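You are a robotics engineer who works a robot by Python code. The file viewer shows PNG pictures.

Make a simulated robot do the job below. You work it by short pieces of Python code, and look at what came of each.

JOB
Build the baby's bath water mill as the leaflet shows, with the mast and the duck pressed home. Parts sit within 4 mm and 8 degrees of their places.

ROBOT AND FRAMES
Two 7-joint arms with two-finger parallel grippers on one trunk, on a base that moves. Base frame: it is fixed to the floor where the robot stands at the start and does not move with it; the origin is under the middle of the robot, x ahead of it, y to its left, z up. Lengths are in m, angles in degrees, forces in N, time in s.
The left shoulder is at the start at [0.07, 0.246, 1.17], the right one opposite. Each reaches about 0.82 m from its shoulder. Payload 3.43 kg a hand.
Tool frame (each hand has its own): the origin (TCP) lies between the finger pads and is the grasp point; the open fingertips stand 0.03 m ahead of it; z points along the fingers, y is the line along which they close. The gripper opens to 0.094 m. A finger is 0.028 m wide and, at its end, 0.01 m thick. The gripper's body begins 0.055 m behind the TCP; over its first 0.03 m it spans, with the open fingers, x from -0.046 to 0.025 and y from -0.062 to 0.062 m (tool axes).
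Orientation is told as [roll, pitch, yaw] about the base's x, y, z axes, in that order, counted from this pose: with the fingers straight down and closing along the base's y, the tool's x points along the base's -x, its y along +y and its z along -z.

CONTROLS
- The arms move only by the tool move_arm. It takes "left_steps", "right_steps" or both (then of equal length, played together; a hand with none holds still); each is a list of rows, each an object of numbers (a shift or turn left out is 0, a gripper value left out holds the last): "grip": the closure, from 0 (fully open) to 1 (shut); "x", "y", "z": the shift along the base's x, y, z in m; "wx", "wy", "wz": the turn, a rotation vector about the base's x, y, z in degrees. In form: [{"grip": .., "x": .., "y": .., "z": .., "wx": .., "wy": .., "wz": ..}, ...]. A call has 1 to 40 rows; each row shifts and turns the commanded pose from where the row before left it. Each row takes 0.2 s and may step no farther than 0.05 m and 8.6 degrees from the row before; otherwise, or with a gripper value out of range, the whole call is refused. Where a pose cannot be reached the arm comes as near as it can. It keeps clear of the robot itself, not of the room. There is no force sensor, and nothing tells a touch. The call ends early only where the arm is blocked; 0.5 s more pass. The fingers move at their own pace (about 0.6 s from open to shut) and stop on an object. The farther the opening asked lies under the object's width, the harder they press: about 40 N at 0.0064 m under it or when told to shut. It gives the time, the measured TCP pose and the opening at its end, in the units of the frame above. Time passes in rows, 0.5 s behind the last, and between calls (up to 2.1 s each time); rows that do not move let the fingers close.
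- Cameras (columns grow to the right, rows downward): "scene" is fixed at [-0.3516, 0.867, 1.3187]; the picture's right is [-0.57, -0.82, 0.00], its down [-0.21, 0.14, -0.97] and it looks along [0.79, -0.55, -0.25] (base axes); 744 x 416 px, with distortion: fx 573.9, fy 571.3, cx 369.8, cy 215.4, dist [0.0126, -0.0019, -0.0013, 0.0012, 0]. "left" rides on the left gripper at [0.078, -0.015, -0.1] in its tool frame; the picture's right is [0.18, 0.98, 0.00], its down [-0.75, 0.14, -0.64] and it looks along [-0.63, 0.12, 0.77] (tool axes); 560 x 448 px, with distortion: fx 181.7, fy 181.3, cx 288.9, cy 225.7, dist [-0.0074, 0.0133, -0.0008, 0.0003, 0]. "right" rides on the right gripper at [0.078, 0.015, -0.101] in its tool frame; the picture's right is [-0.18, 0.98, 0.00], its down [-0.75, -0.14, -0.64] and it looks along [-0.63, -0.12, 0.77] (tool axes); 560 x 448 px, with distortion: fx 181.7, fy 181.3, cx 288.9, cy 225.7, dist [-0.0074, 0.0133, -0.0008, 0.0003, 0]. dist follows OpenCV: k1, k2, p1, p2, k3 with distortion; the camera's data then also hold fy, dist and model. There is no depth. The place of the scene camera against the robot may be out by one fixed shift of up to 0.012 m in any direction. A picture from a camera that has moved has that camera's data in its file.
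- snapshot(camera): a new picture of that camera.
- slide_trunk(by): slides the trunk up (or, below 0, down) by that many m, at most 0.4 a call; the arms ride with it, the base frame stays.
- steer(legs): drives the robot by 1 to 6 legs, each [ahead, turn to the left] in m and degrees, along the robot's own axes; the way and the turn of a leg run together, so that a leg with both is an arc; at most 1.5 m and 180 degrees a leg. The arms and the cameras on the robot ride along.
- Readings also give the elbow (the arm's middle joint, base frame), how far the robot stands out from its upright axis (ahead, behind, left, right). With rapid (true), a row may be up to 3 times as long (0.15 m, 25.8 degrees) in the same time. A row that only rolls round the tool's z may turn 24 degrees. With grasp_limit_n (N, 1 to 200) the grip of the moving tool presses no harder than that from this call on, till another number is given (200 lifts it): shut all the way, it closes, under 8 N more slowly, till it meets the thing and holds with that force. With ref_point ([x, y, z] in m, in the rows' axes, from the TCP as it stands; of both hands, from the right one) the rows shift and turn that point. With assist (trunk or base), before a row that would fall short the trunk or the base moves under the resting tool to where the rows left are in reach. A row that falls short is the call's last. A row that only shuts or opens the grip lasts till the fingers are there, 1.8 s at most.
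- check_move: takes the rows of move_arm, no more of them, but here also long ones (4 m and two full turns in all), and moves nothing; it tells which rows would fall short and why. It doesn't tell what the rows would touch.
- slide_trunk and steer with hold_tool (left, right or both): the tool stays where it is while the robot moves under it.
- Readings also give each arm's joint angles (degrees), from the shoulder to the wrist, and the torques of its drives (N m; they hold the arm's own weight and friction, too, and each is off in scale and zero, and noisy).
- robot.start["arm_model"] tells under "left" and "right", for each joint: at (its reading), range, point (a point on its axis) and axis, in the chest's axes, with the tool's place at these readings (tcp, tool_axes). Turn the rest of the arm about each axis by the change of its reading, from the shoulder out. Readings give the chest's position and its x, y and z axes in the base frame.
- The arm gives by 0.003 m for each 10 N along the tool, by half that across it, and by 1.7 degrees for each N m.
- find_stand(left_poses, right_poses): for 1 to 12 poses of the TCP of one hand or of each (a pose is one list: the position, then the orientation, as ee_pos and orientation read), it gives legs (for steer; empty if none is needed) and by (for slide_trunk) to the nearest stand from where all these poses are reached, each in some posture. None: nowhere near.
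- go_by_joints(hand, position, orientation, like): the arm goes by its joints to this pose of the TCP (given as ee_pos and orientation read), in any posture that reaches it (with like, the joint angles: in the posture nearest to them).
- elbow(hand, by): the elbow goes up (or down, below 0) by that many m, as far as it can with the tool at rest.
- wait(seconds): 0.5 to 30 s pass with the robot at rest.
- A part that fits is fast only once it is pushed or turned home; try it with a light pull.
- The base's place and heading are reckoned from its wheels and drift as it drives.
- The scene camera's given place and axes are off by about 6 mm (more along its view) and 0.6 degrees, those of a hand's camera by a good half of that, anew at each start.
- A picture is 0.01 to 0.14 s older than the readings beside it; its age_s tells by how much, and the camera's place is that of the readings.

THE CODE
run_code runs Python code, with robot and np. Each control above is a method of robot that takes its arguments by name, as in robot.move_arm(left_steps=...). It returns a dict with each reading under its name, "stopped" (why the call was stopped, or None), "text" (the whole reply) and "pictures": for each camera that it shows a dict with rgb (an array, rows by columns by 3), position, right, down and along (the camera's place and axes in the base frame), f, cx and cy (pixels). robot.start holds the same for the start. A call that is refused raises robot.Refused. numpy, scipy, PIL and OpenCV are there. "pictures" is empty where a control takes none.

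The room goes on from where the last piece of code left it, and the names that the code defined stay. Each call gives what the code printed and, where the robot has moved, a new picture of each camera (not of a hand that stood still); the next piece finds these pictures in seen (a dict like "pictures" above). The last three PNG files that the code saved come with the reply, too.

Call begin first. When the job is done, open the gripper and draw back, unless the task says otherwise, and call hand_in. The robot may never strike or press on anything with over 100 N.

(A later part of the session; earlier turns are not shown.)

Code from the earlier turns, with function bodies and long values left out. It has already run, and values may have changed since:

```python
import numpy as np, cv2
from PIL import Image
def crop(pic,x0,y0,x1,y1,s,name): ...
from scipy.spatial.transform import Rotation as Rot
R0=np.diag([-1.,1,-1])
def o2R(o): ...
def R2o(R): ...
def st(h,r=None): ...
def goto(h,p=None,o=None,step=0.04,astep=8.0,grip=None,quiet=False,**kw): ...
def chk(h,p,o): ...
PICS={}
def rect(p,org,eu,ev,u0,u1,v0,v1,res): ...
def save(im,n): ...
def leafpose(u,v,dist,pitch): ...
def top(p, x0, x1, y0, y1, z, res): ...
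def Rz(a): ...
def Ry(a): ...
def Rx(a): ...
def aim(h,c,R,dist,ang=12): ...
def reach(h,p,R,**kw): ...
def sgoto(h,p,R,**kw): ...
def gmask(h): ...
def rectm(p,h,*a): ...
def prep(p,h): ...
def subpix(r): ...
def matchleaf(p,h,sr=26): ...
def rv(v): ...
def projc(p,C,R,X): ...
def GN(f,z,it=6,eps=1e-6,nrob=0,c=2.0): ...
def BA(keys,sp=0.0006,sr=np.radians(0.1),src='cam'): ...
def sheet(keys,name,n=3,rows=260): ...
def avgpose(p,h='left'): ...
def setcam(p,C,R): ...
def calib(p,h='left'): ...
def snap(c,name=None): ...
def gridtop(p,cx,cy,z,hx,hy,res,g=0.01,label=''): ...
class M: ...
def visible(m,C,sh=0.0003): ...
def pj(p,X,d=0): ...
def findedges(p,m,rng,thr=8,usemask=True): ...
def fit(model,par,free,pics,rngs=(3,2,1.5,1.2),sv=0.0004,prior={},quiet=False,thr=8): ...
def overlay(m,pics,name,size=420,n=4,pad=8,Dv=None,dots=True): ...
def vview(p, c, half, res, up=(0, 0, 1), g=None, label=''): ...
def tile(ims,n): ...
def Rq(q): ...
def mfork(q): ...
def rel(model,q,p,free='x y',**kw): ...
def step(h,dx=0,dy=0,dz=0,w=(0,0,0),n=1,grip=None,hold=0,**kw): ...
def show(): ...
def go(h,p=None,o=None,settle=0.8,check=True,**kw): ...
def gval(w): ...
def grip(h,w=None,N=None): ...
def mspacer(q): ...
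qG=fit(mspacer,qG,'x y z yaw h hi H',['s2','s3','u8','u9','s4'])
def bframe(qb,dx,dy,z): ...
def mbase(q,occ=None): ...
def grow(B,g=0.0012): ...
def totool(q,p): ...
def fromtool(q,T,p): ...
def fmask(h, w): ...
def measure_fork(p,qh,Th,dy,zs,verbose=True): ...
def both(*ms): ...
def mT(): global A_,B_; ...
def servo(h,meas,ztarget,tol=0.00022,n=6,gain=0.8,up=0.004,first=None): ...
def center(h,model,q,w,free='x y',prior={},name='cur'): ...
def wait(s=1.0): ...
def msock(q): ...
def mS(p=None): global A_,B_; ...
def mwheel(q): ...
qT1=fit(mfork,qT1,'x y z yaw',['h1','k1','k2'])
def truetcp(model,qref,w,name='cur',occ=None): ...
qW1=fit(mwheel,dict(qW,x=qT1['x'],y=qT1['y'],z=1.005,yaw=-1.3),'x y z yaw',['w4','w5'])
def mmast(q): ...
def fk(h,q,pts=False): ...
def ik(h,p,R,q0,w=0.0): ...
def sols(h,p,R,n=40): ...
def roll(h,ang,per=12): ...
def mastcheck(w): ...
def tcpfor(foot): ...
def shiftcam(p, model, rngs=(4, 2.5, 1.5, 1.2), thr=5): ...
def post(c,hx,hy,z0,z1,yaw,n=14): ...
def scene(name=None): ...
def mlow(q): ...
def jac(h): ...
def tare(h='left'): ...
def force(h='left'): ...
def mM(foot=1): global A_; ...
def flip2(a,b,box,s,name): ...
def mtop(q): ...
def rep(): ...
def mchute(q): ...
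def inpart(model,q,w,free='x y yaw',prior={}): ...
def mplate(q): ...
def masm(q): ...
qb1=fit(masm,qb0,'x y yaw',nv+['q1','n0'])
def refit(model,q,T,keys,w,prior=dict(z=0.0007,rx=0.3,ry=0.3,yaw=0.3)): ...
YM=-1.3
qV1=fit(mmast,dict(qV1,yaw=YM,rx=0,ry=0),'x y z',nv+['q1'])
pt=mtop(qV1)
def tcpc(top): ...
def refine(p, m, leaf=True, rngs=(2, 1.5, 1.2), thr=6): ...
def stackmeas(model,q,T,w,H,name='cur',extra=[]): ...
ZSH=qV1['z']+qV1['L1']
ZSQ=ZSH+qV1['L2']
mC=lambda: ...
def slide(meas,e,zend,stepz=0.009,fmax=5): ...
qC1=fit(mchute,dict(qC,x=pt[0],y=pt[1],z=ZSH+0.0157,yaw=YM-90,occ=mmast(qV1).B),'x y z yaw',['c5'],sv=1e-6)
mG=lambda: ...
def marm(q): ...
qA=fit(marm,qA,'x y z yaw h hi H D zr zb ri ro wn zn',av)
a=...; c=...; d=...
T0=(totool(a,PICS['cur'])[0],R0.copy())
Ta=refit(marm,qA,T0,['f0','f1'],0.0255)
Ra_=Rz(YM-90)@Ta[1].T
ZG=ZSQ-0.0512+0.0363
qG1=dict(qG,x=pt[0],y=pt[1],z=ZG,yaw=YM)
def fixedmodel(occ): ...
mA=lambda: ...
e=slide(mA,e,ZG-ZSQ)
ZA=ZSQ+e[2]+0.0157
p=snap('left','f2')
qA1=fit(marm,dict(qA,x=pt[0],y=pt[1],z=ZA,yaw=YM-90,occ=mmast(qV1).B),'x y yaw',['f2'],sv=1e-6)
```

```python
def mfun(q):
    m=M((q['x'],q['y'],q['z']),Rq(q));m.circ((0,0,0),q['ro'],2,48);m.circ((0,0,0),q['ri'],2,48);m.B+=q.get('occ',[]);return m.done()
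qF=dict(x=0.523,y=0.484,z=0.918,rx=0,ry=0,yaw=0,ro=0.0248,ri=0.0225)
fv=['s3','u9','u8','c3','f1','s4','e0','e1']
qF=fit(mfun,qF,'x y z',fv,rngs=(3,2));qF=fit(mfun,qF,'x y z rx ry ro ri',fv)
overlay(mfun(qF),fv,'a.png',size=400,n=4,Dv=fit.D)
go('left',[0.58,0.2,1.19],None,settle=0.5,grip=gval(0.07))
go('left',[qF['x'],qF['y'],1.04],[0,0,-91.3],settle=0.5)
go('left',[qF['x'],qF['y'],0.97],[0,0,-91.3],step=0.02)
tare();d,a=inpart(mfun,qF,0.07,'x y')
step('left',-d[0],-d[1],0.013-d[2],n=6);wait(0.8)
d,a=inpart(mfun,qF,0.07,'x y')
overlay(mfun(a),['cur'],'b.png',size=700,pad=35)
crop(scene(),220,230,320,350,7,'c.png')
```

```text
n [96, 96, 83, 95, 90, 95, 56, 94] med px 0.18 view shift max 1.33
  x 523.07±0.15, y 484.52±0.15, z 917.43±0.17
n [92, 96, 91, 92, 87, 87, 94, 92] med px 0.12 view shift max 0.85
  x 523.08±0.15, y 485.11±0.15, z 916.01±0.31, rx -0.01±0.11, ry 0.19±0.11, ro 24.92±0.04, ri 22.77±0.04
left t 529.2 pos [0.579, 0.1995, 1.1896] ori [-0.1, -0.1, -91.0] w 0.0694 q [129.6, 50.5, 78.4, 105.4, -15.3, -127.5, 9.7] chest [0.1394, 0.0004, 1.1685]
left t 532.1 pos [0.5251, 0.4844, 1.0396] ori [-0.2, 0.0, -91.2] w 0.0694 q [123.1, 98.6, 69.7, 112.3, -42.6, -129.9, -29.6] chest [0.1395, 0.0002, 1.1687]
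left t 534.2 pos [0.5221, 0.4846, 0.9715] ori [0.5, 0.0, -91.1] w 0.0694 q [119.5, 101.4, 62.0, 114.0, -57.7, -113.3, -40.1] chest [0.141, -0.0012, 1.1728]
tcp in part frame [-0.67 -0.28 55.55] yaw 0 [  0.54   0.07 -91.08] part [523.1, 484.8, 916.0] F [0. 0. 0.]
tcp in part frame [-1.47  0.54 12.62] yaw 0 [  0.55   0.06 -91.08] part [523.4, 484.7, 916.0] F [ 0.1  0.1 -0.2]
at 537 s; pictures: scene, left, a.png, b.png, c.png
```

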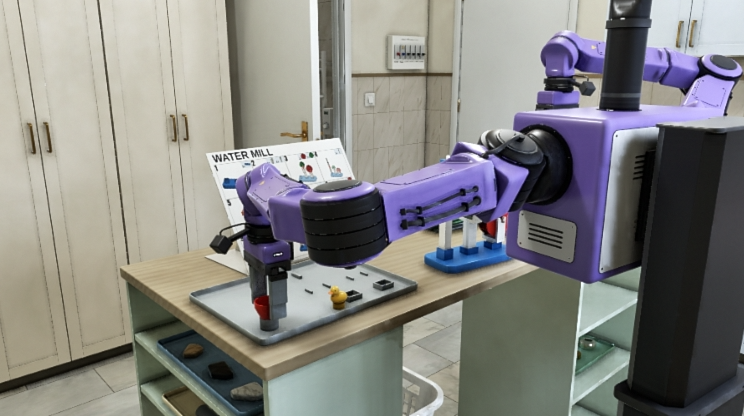

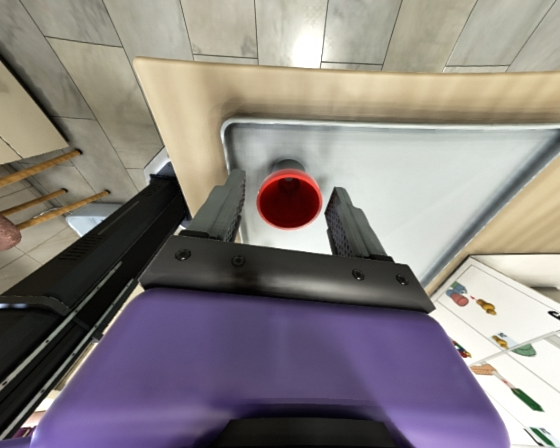

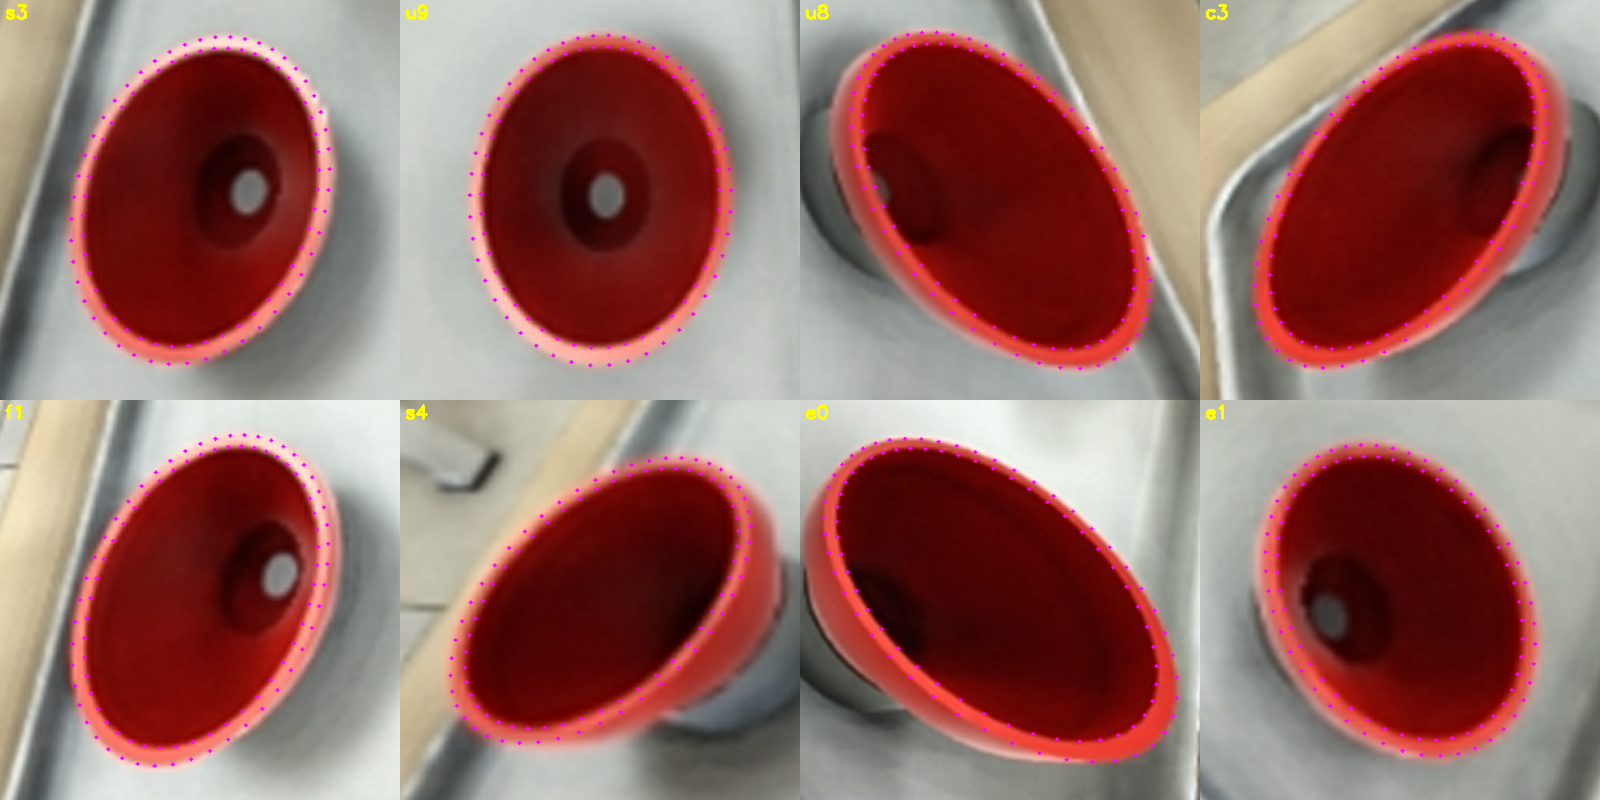

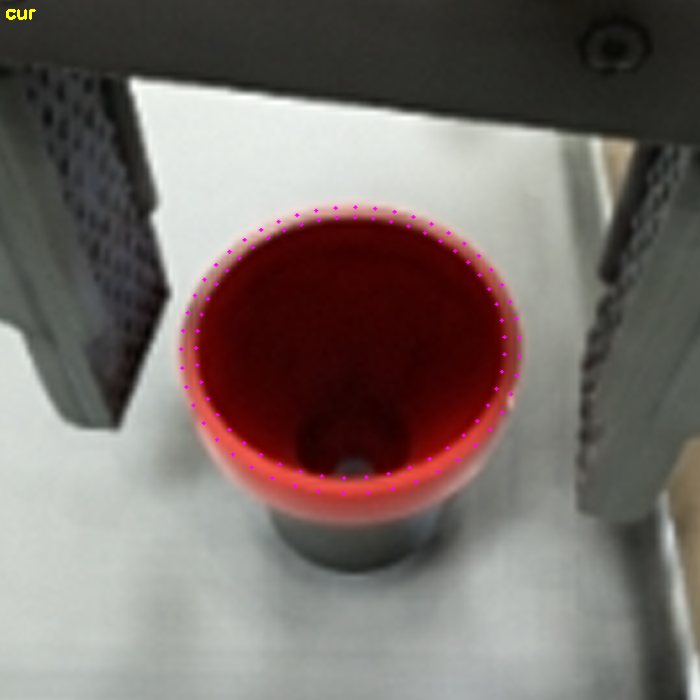

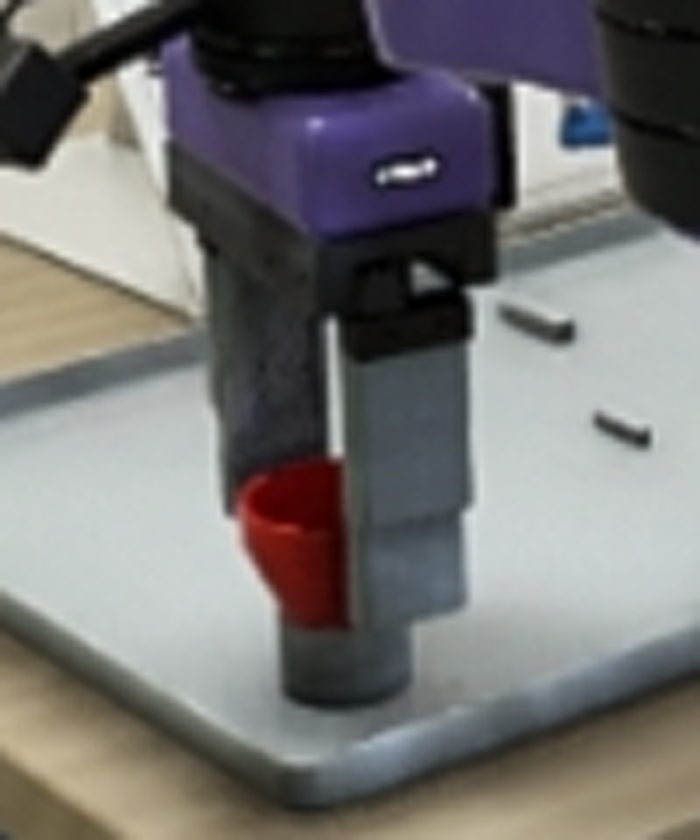

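```python
step('left',-d[0]*0.9,-d[1]*0.9,0.0025);wait(0.8);d,a=inpart(mfun,qF,0.07,'x y')
T0=totool(dict(a,rx=0,ry=0),PICS['cur']);T0[0][1]=0.0002
grip('left',None,15)
p=snap('left','i0')
step('left',dz=0.025,n=6);step('left',dz=0.06,n=3);wait(0.6)
p=snap('left','i1')
for k in('i0','i1'):
    p=PICS[k];p['mask']=fmask('left',0.05)
    a=fit(mfun,fromtool(qF,T0,p),'x y z rx ry',[p],sv=1e-6,prior=dict(z=0.001,rx=2,ry=1));Tf=totool(a,p);print(Tf[0])
overlay(mfun(a),['i1'],'a.png',size=700,pad=35)
crop(scene(),220,190,320,350,6,'c.png')
```

```text
tcp in part frame [ 0.26 -0.81 14.47] yaw 0 [  0.53   0.06 -91.11] part [523.4, 485.4, 916.0] F [-0.3 -0.1  0.5]
left width 0.0487
n [63] med px 0.10 view shift max 0.00
  x 524.42±0.07, y 485.38±0.25, z 915.88±0.44, rx 0.13±0.49, ry 0.19±0.38
[0.0005 0.0003 0.0144]
n [60] med px 0.10 view shift max 0.00
  x 523.88±0.07, y 485.60±0.26, z 1001.53±0.46, rx -0.08±0.51, ry 0.16±0.39
[0.0004 0.0003 0.0145]
at 544 s; pictures: scene, left, a.png, c.png
```

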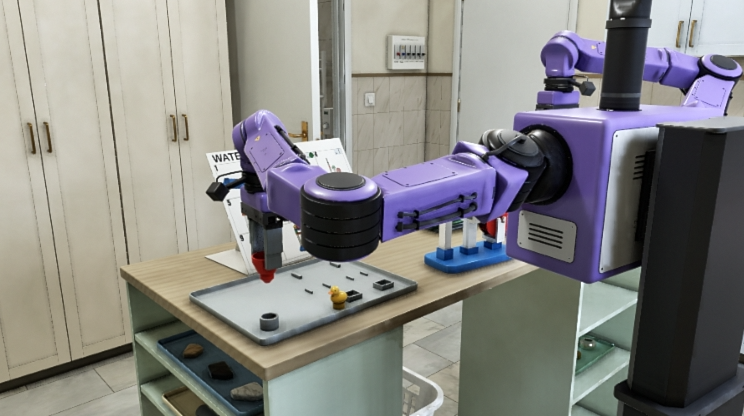

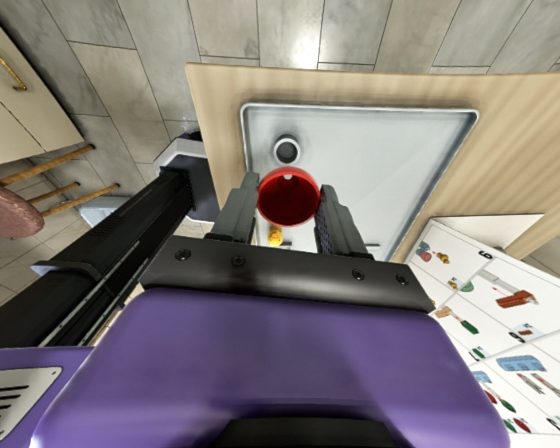

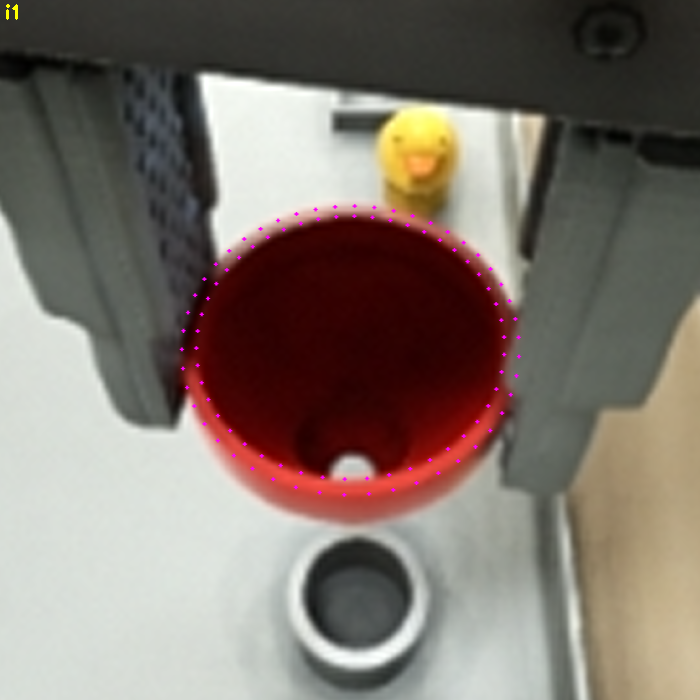

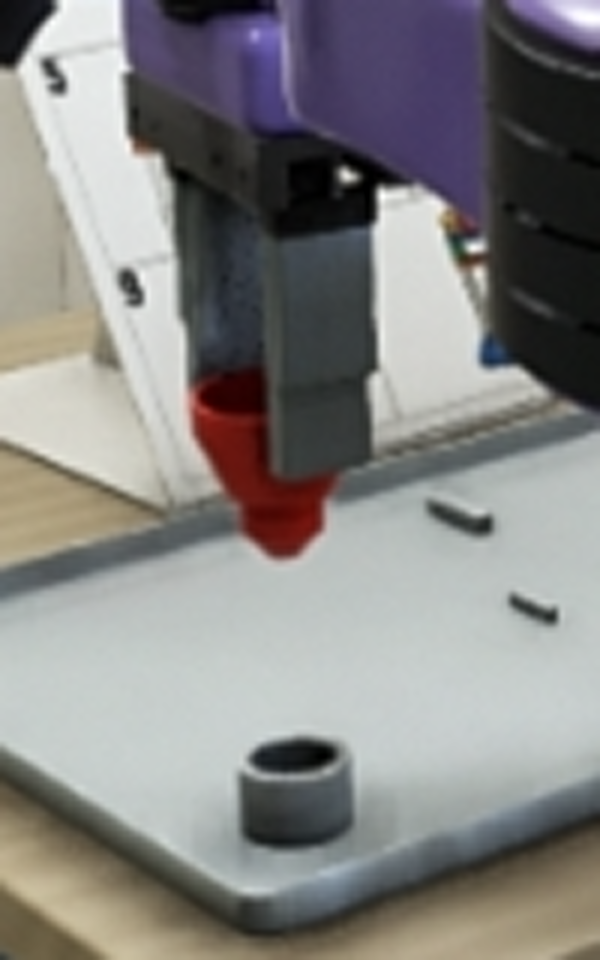

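```python
qA1=fit(marm,dict(qA1,x=pt[0],y=pt[1]),'yaw rx z',['f2'],sv=1e-6,prior=dict(z=0.0005))
ring=np.array([qA1['x'],qA1['y'],qA1['z']])+Rq(qA1)@[qA1['D'],0,0];print(ring)
def fixedmodel(occ):
    mc=mchute(dict(qC1,x=pt[0],y=pt[1],z=ZSH+0.0155,yaw=YM-90));mg=mspacer(qG1);ma=marm(qA1)
    m=both(mmast(dict(qV1,zlo=0.026,a=0.0102,b=0.0072)),masm(qb1),mc,mg,ma);m.B=mmast(qV1).B+mfork(qT1).B+mwheel(qW1).B+mbase(qb1).B+mc.B+mg.B+ma.B+occ;return m
def funocc(a):
    o=np.array([a['x'],a['y'],a['z']]);B=[]
    for r,z0,z1 in((0.026,-0.012,0),(0.021,-0.024,-0.012),(0.016,-0.042,-0.024),(0.009,-0.051,-0.042)):
        for k in range(6): B.append((o,Rq(a)@Rz(30*k),np.array([-r*.97,-r*.28,z0]),np.array([r*.97,r*.28,z1])))
    return B
Rf=Rq(dict(yaw=0))@Tf[1].T;print(R2o(Rf))
Rf=o2R([R2o(Rf)[0],R2o(Rf)[1],-91.3])
go('left',[0.56,0.3,1.16],Rf,settle=0.5)
go('left',[0.585,0.12,1.22],Rf,settle=0.5)
go('left',[ring[0],ring[1],1.22],Rf,settle=0.5)
def mF():
    p=snap('left','cur');p['mask']=fmask('left',0.05)
    a=fromtool(qF,Tf,p);p=refine(p,fixedmodel(funocc(a)));PICS['cur']=p;a=fromtool(qF,Tf,p)
    e=np.array([a['x'],a['y'],a['z']])+Rq(a)@[0,0,-0.032]-ring
    print('shoulder-ring',(e*1000).round(2),'tilt',round(a['rx'],2),round(a['ry'],2),p['info'],'F',force().round(1));return e
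tare();e=mF()
step('left',-e[0],-e[1],0.024-e[2],n=5);wait(0.7);tare();e=mF()
overlay(fixedmodel(funocc(fromtool(qF,Tf,PICS['cur']))),['cur'],'a.png',size=900,pad=20)
```

```text
n [158] med px 0.21 view shift max 0.00
  yaw -90.44±0.09, rx 3.55±0.23, z 1116.54±0.19
[ 0.5903 -0.0433  1.1137]
[  0.7313   0.1388 -91.1106]
left t 546.7 pos [0.5607, 0.2992, 1.1606] ori [0.6, 0.3, -91.5] w 0.0487 q [129.7, 68.8, 76.5, 112.9, -18.3, -134.2, 3.7] chest [0.1406, 0.0003, 1.1679]
left t 549.5 pos [0.5849, 0.1207, 1.2184] ori [0.7, 0.0, -91.4] w 0.0487 q [129.5, 36.1, 81.8, 96.5, -12.6, -126.2, 14.5] chest [0.1399, 0.0, 1.1694]
left t 551.6 pos [0.59, -0.043, 1.2201] ori [0.9, -0.1, -91.0] w 0.0487 q [128.0, 7.0, 83.0, 74.5, -12.4, -121.0, 18.2] chest [0.1402, -0.0001, 1.1702]
shoulder-ring [ 1.03  0.59 59.8 ] tilt -0.18 -0.2 (339, 14, array([-0.05,  0.27, -0.02])) F [0. 0. 0.]
shoulder-ring [ 0.18 -0.32 24.85] tilt -0.06 -0.08 (307, 7, array([ 0.13, -0.23, -0.32])) F [0. 0. 0.]
at 554 s; pictures: scene, left, a.png
```

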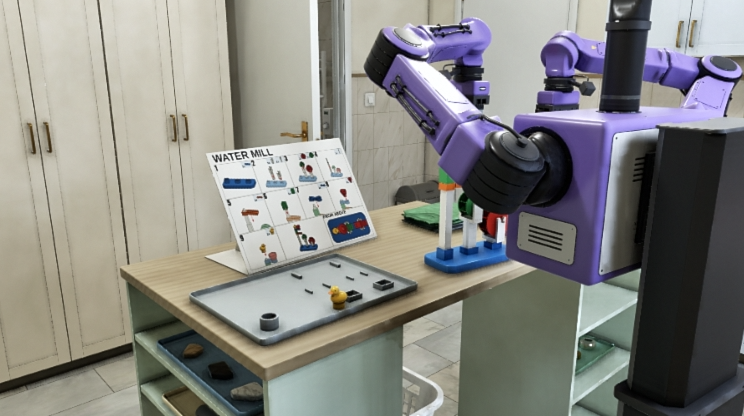

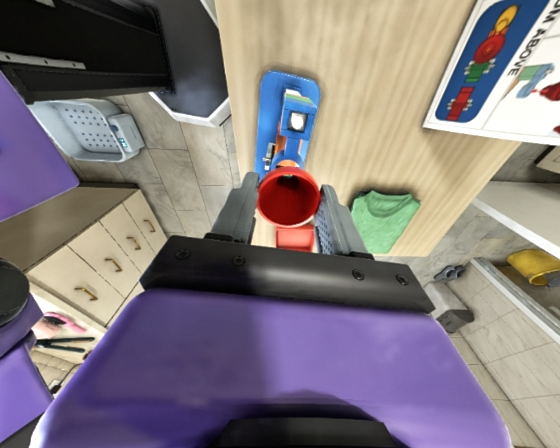

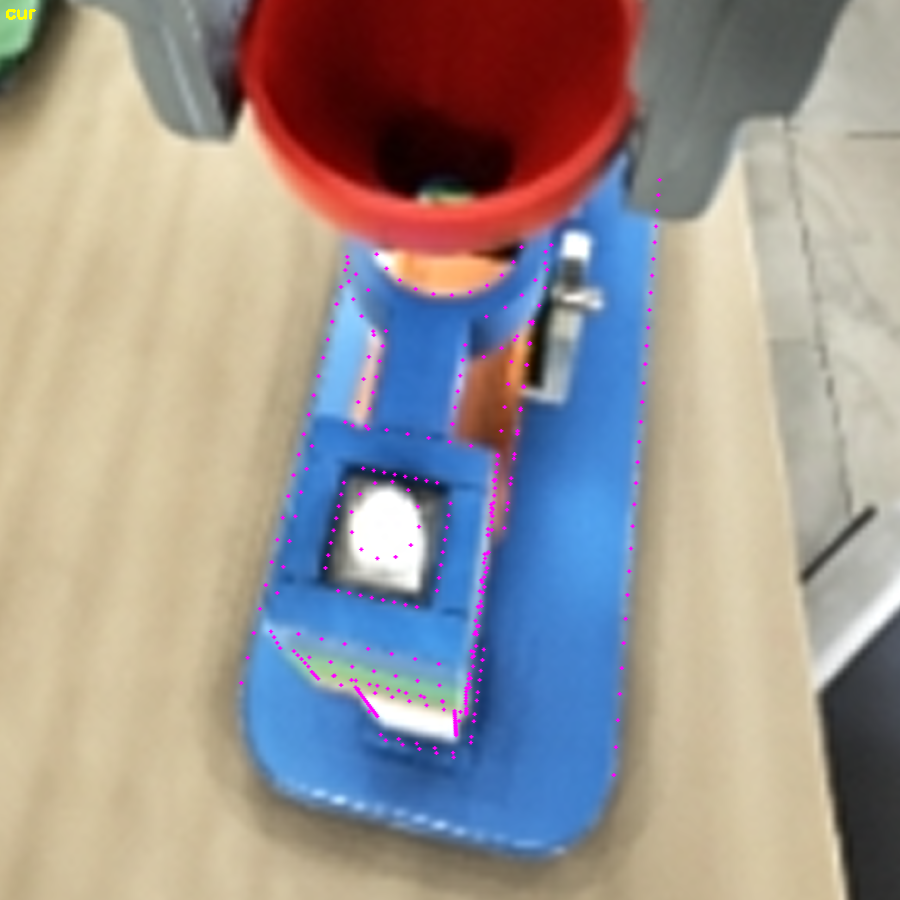

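```python
for dz in (0.008,0.006,0.004,0.003,0.002,0.002,0.0015,0.0015):
    step('left',-0.5*e[0],-0.5*e[1],-dz,n=3);wait(0.6);e=mF();F=force()
    if F[2]<-1.8: break
crop(PICS['cur']['rgb'][::-1,::-1],210,210,340,360,6,'a.png')
```

```text
shoulder-ring [ 0.39 -0.39 16.69] tilt 0.09 0.01 (313, 7, array([-0.15,  0.66, -0.69])) F [-1.   0.7 -0.5]
shoulder-ring [-0.59  0.32 10.24] tilt 0.19 0.08 (309, 7, array([ 0.05,  0.13, -0.31])) F [-1.3  0.7 -0.7]
shoulder-ring [-0.64  0.    5.42] tilt 0.19 0.05 (295, 5, array([ 0.38,  0.45, -0.38])) F [-0.7 -0.5 -0.4]
shoulder-ring [ 0.2  -0.22  3.13] tilt 0.05 -0.14 (293, 5, array([-0.15,  0.45, -0.34])) F [-1.  -0.2  1.2]
shoulder-ring [ 0.58 -0.19  0.78] tilt 0.1 -0.12 (288, 6, array([-0.38,  0.22, -0.28])) F [-0.7 -0.6 -1.2]
shoulder-ring [-0.09 -0.26 -0.84] tilt -0.03 -0.07 (288, 0, array([-0.37,  0.2 , -0.52])) F [-0.2 -0.3 -0.4]
shoulder-ring [ 0.06  0.25 -1.03] tilt 0.17 -0.02 (281, 6, array([ 0.09,  0.36, -0.65])) F [ 0.2 -1.3 -4.1]
at 567 s; pictures: scene, left, a.png
```

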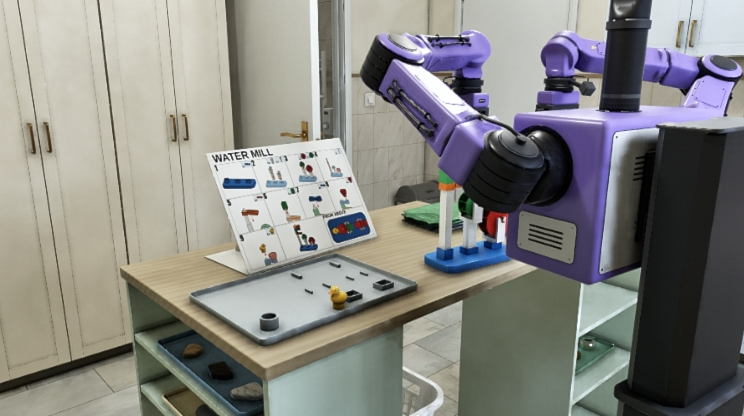

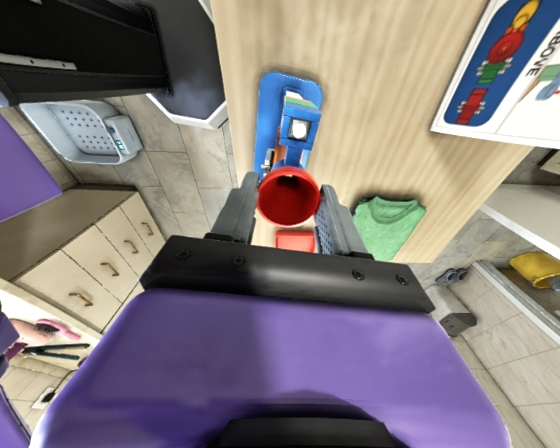

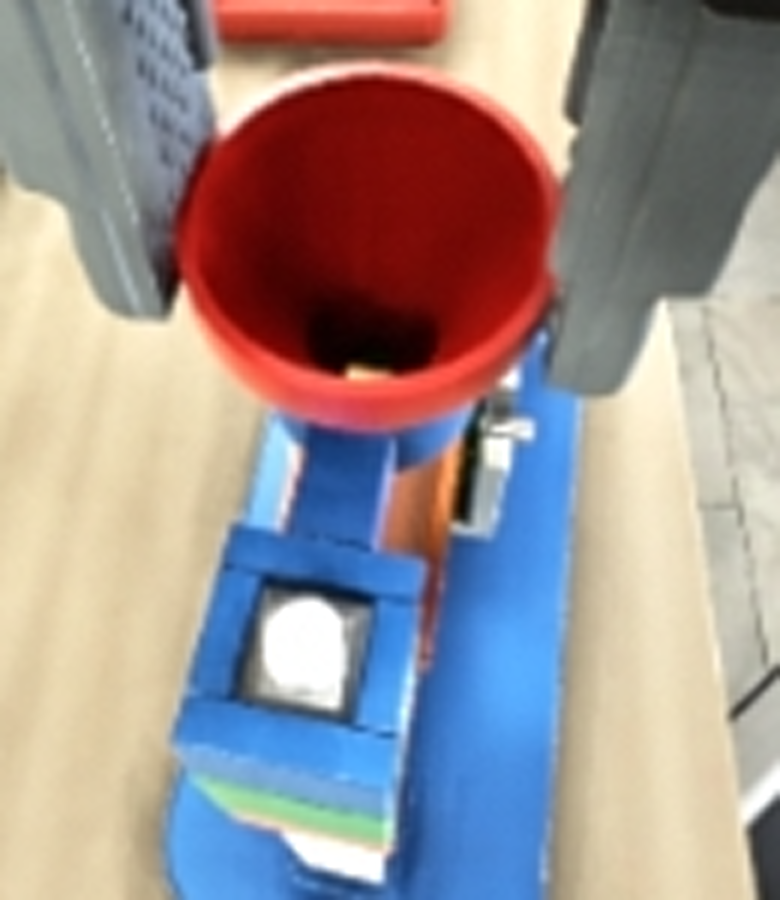

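```python
step('left',0,0,0.0018,n=2);wait(0.5)
grip('left',0.075)
step('left',dz=0.06,n=5);wait(0.6)
p=snap('left','i2');p['mask']=fmask('left',0.075)
go('left',[0.58,0.0,1.23],[0,-10,-45],settle=0.5)
go('left',[0.575,0.0,1.215],[0,-40,-10]);p=snap('left','i3');p['mask']=fmask('left',0.075)
save(tile([vview(PICS[k],[0.59,-0.02,1.11],0.065,0.00016,label=k) for k in['i2','i3']],2),'a.png')
```

```text
left width 0.0742
left t 573.5 pos [0.5792, 0.0, 1.2302] ori [-0.4, -10.0, -45.1] w 0.0742 q [138.3, 20.1, 75.0, 91.0, -17.0, -101.4, 52.5] chest [0.141, 0.0003, 1.17]
left t 575.9 pos [0.5757, -0.0006, 1.2144] ori [0.3, -40.1, -10.2] w 0.0742 q [155.8, 21.7, 65.1, 115.8, -52.6, -71.9, 97.1] chest [0.141, 0.0003, 1.1703]
at 576 s; pictures: scene, left, a.png
```

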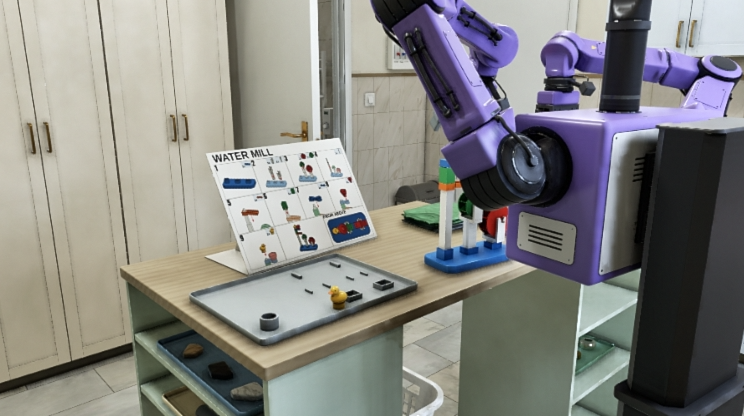

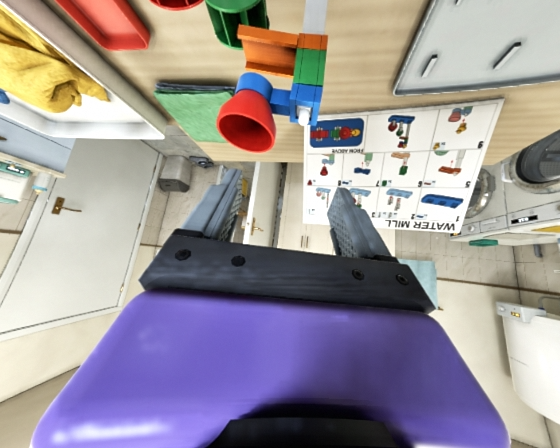

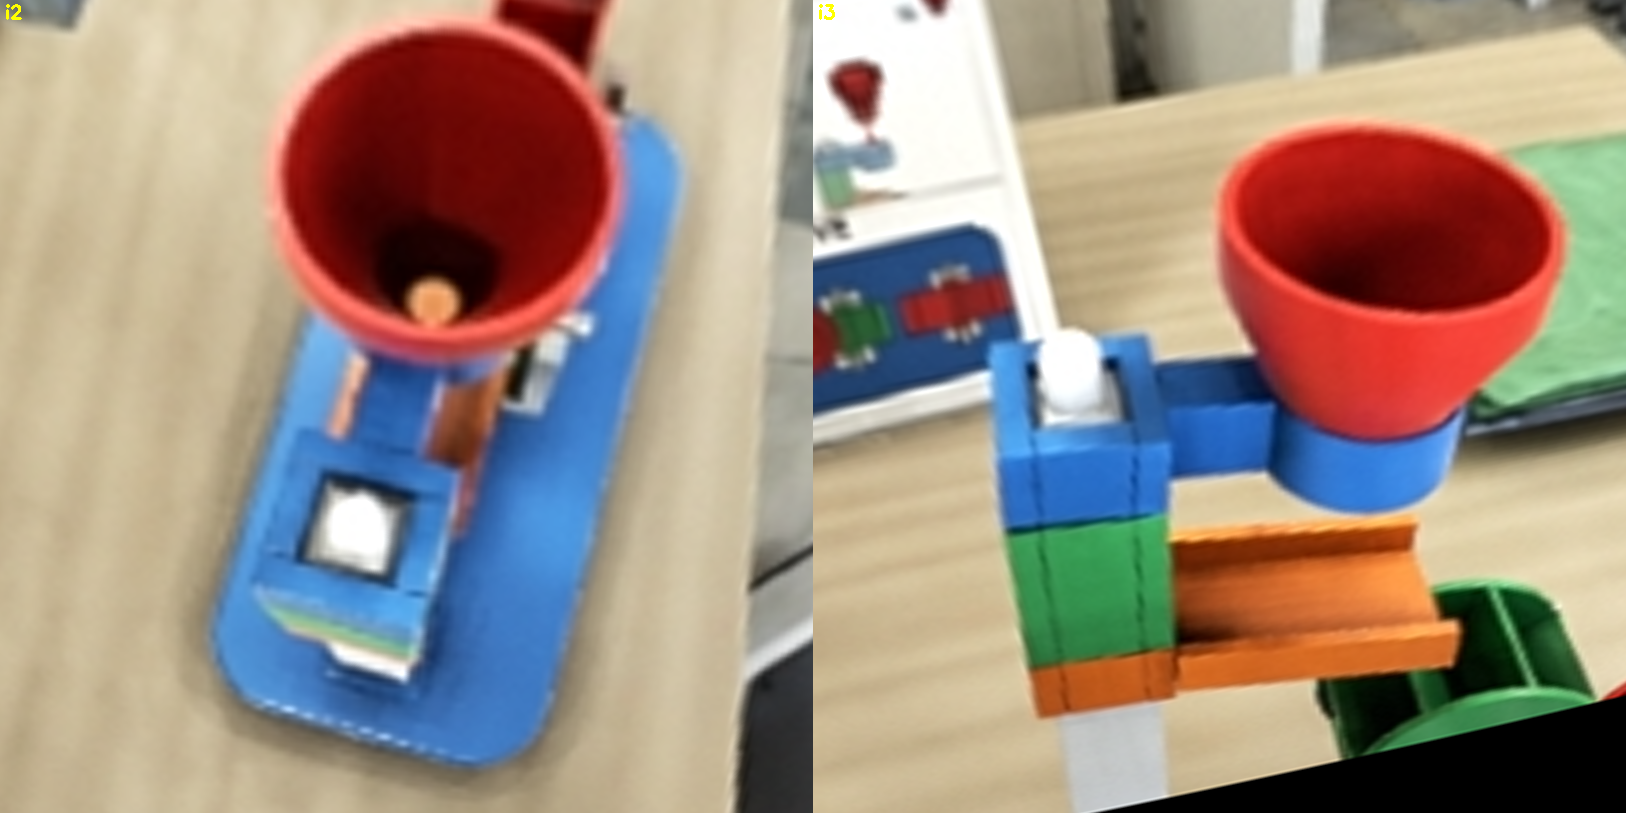

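```python
_vis0=visible if '_vis0' not in globals() else _vis0
def visible(m,C,sh=0.0003):
    v=_vis0(m,C,sh)
    if hasattr(m,'only'): v&=(np.linalg.norm(m.only-C,axis=1)<0.004)&m.keep
    return v
def sil(c,A,C,n):
    Ai=np.linalg.inv(A);e=Ai@(C-c);d=np.linalg.norm(e);e=e/d;u=np.cross(e,[0.3,0.2,0.9]);u/=np.linalg.norm(u);v=np.cross(e,u)
    a=np.linspace(0,2*np.pi,n,endpoint=False);r=np.sqrt(1-1/d**2)
    p=e/d+r*(np.cos(a)[:,None]*u+np.sin(a)[:,None]*v);t=(-np.sin(a)[:,None]*u+np.cos(a)[:,None]*v)@A.T
    return c+p@A.T,t/np.linalg.norm(t,axis=1)[:,None]
def hits(Pn,C,c,A,g=1.0):
    Ai=np.linalg.inv(A*g);p=(Pn-c)@Ai.T;o=Ai@(C-c);d=p-o;d/=np.linalg.norm(d,axis=1)[:,None]
    return np.linalg.norm(np.cross(d,o),axis=1)<1
def duckparts(q):
    o=np.array([q['x'],q['y'],q['z']]);R=Rq(q)
    return [(o+R@[q['bx'],0,q['bz']],R@np.diag([q['ba'],q['bb'],q['bc']])),(o+R@[q['hx'],0,q['hz']],R*q['hr']),(o+R@[q['kx'],0,q['kz']],R@np.diag([q['ka'],q['kb'],q['kc']]))]
def mduck(q):
    m=M((q['x'],q['y'],q['z']),Rq(q));E=duckparts(q);Ps=[];Ts_=[];On=[];Kp=[]
    b=M(m.o,m.R);b.circ((0,0,0),q['r'],2,36);b.done()
    for C in q['C']:
        for i,(c,A) in enumerate(E):
            Pn,T=sil(c,A,C,(48,32,16)[i]);k=np.ones(len(Pn),bool)
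            for j,(c2,A2) in enumerate(E):
                if j!=i and not(i==2 and j==0): k&=~hits(Pn,C,c2,A2,1.04)
            Ps.append(Pn);Ts_.append(T);Kp.append(k);On.append(np.tile(C,(len(Pn),1)))
        k=((b.P-m.o)*(C-b.P)).sum(1)>0.05*q['r']*np.linalg.norm(C-m.o)
        for c2,A2 in E: k&=~hits(b.P,C,c2,A2,1.06)
        Ps.append(b.P);Ts_.append(b.T);Kp.append(k);On.append(np.tile(C,(len(b.P),1)))
    m.P=np.vstack(Ps);m.T=np.vstack(Ts_);m.only=np.vstack(On);m.keep=np.concatenate(Kp);m.B=q.get('occ',[]);return m
dv=['s4','u9','k0','f1','s3','m0','e0','u7']
qD=dict(x=0.5255,y=0.336,z=0.8637,rx=0,ry=0,yaw=94,r=0.0115,bx=0,bz=0.0225,ba=0.0175,bb=0.0138,bc=0.0115,hx=0.008,hz=0.038,hr=0.009,kx=0.018,kz=0.037,ka=0.005,kb=0.005,kc=0.002,C=[PICS[k]['position'] for k in dv])
qD=fit(mduck,qD,'x y yaw bz hz hx',dv,rngs=(4,3,2))
qD=fit(mduck,qD,'x y yaw r bx bz ba bb bc hx hz hr kx kz ka kb kc',dv,rngs=(3,2,1.5,1.2),prior=dict(ka=0.001,kb=0.001,kc=0.001))
def overlayd(q,keys,name,size=420,n=4):
    ims=[]
    for k in keys:
        overlay(mduck(dict(q,C=[PICS[k]['position']])),[k],'tmp.jpg',size=size,pad=6);ims.append(np.array(Image.open('tmp.jpg')))
    save(tile(ims,min(n,len(ims))),name)
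overlayd(qD,dv,'a.png')
```

```text
n [53, 73, 51, 51, 61, 82, 72, 70] med px 0.22 view shift max 0.79
  x 525.61±0.15, y 336.21±0.16, yaw 95.01±0.20, bz 23.08±0.09, hz 38.67±0.09, hx 8.79±0.09
n [54, 68, 52, 52, 57, 84, 71, 69] med px 0.15 view shift max 0.68
  x 525.54±0.15, y 335.98±0.19, yaw 95.13±0.19, r 11.86±0.12, bx 0.01±0.11, bz 22.42±0.15, ba 17.89±0.05, bb 13.87±0.04, bc 11.10±0.10, hx 9.04±0.13, hz 38.26±0.18, hr 8.94±0.08, kx 18.81±0.31, kz 36.68±0.17, ka 5.06±0.33, kb 4.89±0.07, kc 0.57±0.19
at 576 s; pictures: a.png
```

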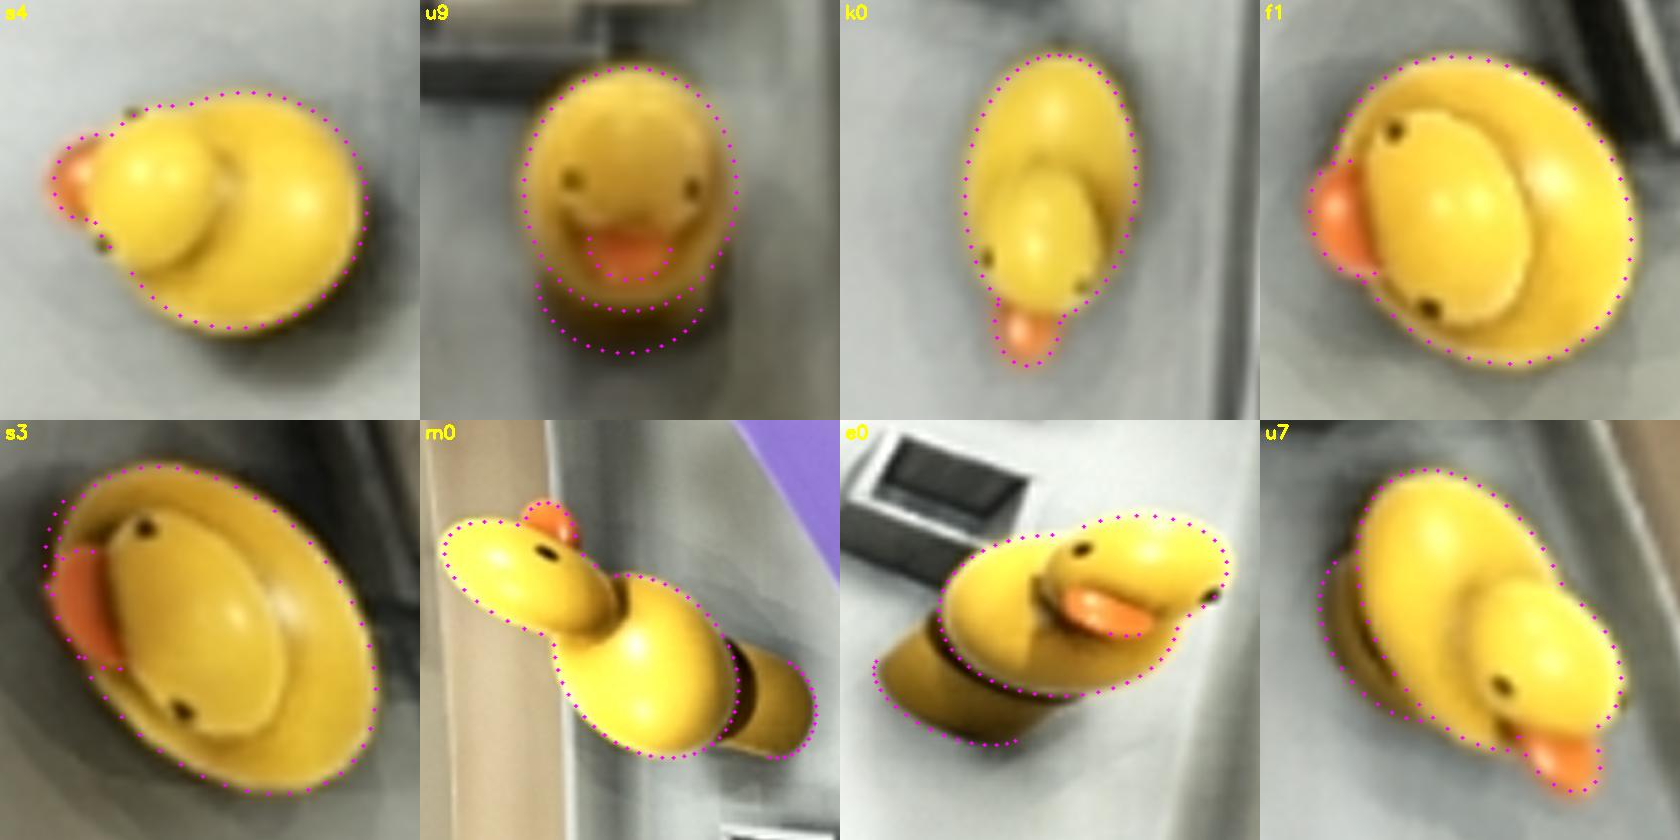

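```python
def mrim(q):
    m=M((q['x'],0.336,q['z']),Rz(7.6));m.seg((0,-0.08,0),(0,0.08,0),40);return m.done()
save(tile([gridtop(PICS[k],0.515,0.336,0.875,0.035,0.035,0.00016,label=k) for k in['s4','k0','f1','u7']],4),'a.png')
PD=np.array([qD['x'],qD['y'],0.907])
s=sols('left',PD,o2R([0,0,qD['yaw']]),25)
go('left',[0.56,0.2,1.2],[0,0,0],settle=0.5)
print(reach('left',[0.54,0.33,1.05],[0,0,95]))
```

```text
[ -48.   98. -147.  127.  -69.  -89.  164.] elbow [0.268 0.531 1.188] margin 0
[137. -23. -27. 127.  77. -45.  40.] elbow [0.416 0.146 1.351] margin 0
[153.  29.  -7. 127. -41. -34. 129.] elbow [0.353 0.391 1.38 ] margin 17
[129.  83.  36. 127. -69. -90. 164.] elbow [0.267 0.532 1.185] margin 8
[109.  85.  57. 127. -69. -93. 165.] elbow [0.264 0.533 1.172] margin 7
[ 54.  85. 113. 127. -70. -98. 167.] elbow [0.259 0.533 1.151] margin 5
[ 143.   -9.  -20.  127. -143.   32. -146.] elbow [0.405 0.21  1.384] margin 14
[154.  62.   4. 127.  80.  65. -61.] elbow [0.299 0.5   1.283] margin 16
[114.  85.  52. 127.  56.  92. -70.] elbow [0.264 0.533 1.174] margin 17
[ 89.  86.  77. 127.  53.  95. -72.] elbow [0.262 0.533 1.163] margin 17
[ 48.  85. 119. 127.  50.  99. -74.] elbow [0.258 0.533 1.148] margin 17
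[ 22.  82. 147. 127.  45. 103. -76.] elbow [0.254 0.531 1.129] margin 0
left t 578.2 pos [0.5587, 0.2, 1.1989] ori [-0.1, 0.2, 0.2] w 0.0742 q [156.5, 44.0, 49.3, 108.3, -10.2, -109.9, 83.0] chest [0.141, 0.0005, 1.1704]
every row is in reach
at 578 s; pictures: scene, left, a.png
```

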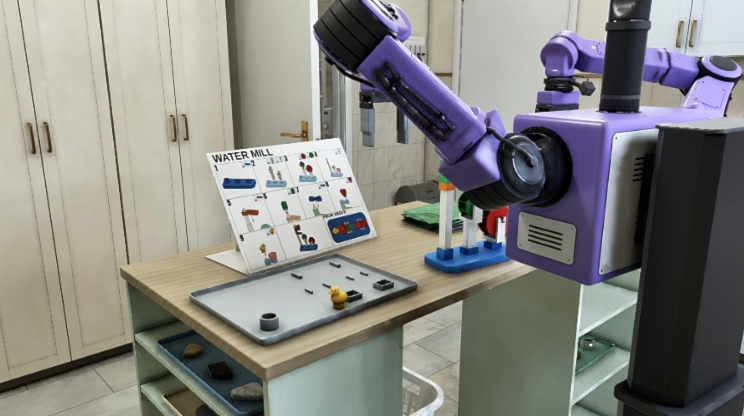

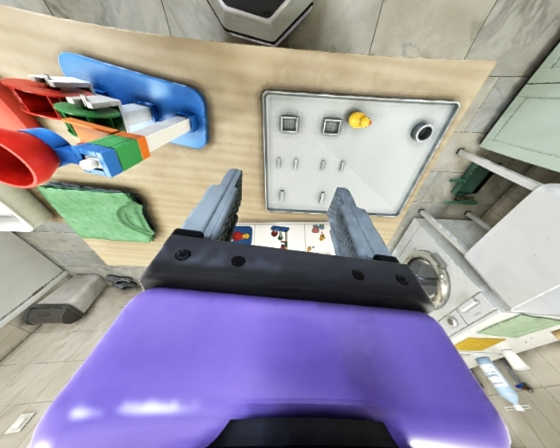

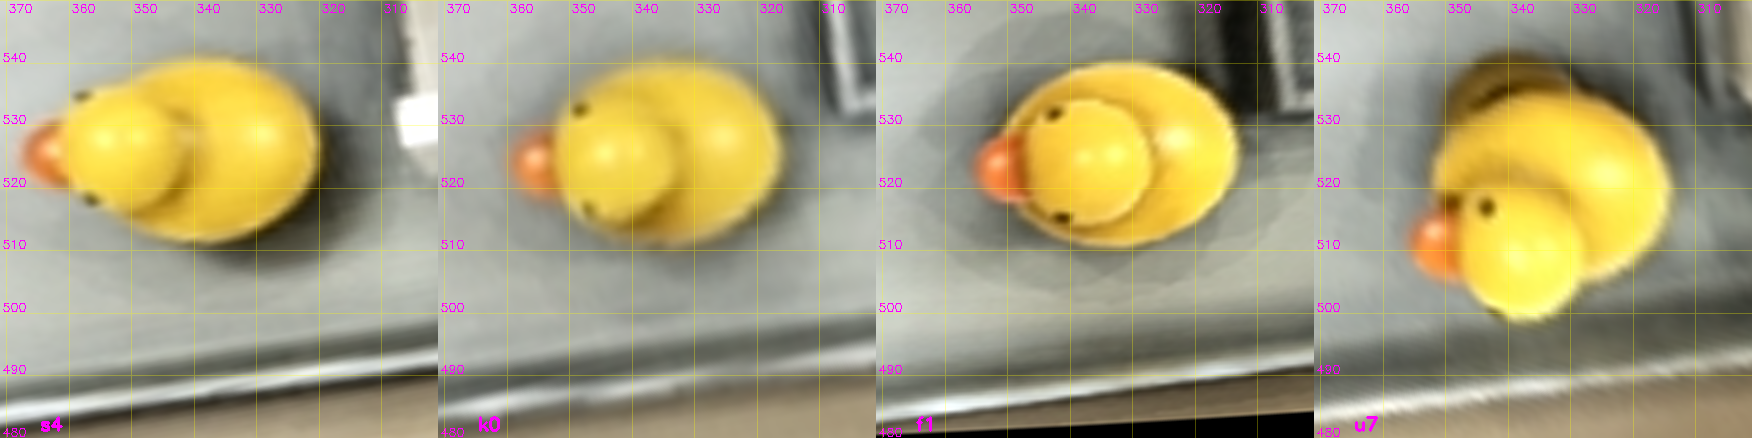

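```python
go('left',[0.53,0.335,1.05],[0,0,qD['yaw']],grip=gval(0.04),settle=0.5)
go('left',[qD['x'],qD['y'],0.955],[0,0,qD['yaw']],step=0.02)
def mduck1(q): return mduck(dict(q,C=[PICS['cur']['position']]))
tare();d,a=inpart(mduck1,qD,0.04,'x y')
c=Rz(a['yaw'])@[-d[0],-d[1],0];step('left',c[0],c[1],0.0432-d[2],n=7);wait(0.8);st('left')
d,a=inpart(mduck1,qD,0.04,'x y yaw')
overlay(mduck1(a),['cur'],'a.png',size=700,pad=30)
```

```text
left t 582.0 pos [0.5315, 0.3368, 1.0514] ori [0.1, -0.1, 95.0] w 0.0402 q [156.9, 80.6, 32.9, 125.6, -40.2, -113.3, 172.4] chest [0.1405, -0.0009, 1.1718]
left t 584.2 pos [0.5246, 0.3351, 0.9558] ori [0.1, -0.1, 95.0] w 0.0402 q [146.7, 82.9, 26.6, 128.3, -60.1, -97.1, 166.3] chest [0.1404, -0.001, 1.1718]
tcp in part frame [-2.23  0.37 91.93] yaw 95.13 [ 0.03 -0.05 95.  ] part [525.0, 336.3, 863.7] F [0. 0. 0.]
left t 586.8 pos [0.5245, 0.3366, 0.9064] ori [0.1, -0.1, 95.0] w 0.0402 q [139.7, 80.0, 23.9, 126.7, -69.2, -85.5, 162.4] chest [0.1404, -0.001, 1.1718]
tcp in part frame [-0.2   0.81 42.39] yaw 95.05 [ 0.02 -0.06 95.  ] part [525.5, 336.3, 863.7] F [-0.8  0.   1.2]
at 587 s; pictures: scene, left, a.png
```

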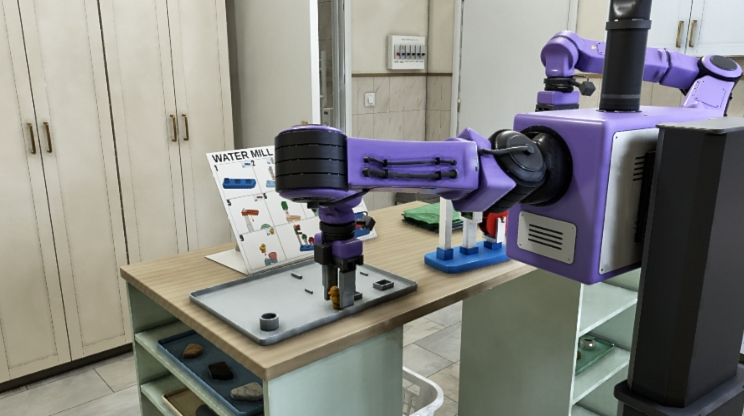

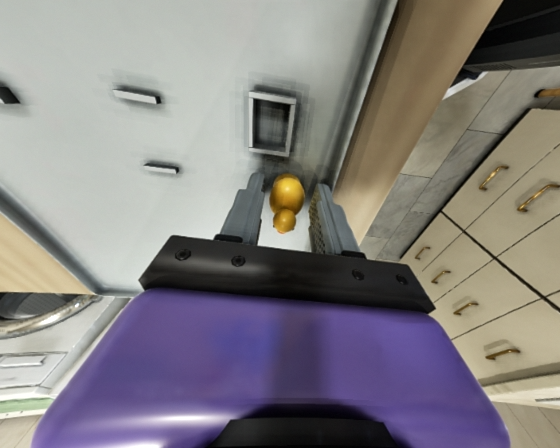

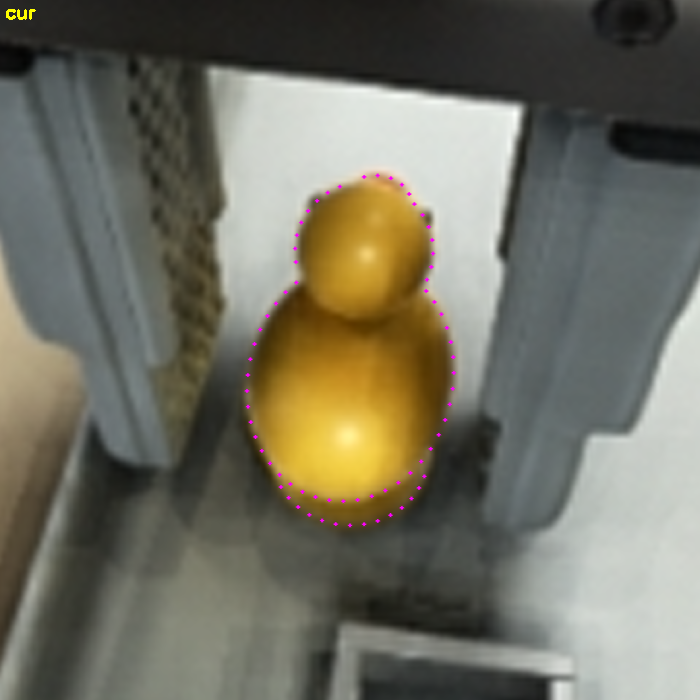

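```python
c=Rz(a['yaw'])@[0,-0.001,0];step('left',c[0],c[1],0.0005);wait(0.7);d,a=inpart(mduck1,qD,0.04,'x y yaw')
T0=(totool(a,PICS['cur'])[0],R0.copy());T0[0][1]=0.0002
grip('left',None,8);grip('left',None,30)
def duckhand(T,name,free='x y z yaw rx ry',prior=dict(z=0.0005,rx=3,ry=0.5,yaw=2)):
    p=snap('left',name);p['mask']=fmask('left',0.027);PICS['cur']=p
    a=fit(mduck1,fromtool(qD,T,p),free,[p],sv=1e-6,prior=prior,rngs=(2,1.5,1.2));T2=totool(a,p)
    print(name,T2[0]*1000,Rot.from_matrix(T2[1]@R0.T).as_rotvec(degrees=True));return T2,a
T1,a=duckhand(T0,'d0')
step('left',dz=0.012,n=3);step('left',dz=0.10,n=4);wait(0.6)
T2,a=duckhand(T0,'d1')
overlay(mduck1(a),['d1'],'a.png',size=700,pad=30)
crop(scene(),290,190,390,320,7,'b.png')
```

```text
tcp in part frame [ 0.07 -0.74 43.03] yaw 94.78 [ 0.04 -0.05 94.98] part [525.7, 336.6, 863.7] F [-0.9 -0.1  1.3]
left width 0.027
left width 0.0258
n [49] med px 0.13 view shift max 0.00
  x 526.42±0.14, y 336.87±0.19, z 863.29±0.28, yaw 95.33±0.67, rx -0.23±0.38, ry -0.22±0.29
d0 [-0.0766  0.4065 43.1374] [ 0.2464  0.3007 -0.3501]
n [48] med px 0.15 view shift max 0.00
  x 524.68±0.14, y 337.41±0.19, z 974.54±0.30, yaw 94.47±0.75, rx 0.09±0.45, ry -0.15±0.30
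d1 [-0.1081  0.6144 43.1463] [0.23   0.0429 0.5212]
at 594 s; pictures: scene, left, a.png, b.png
```

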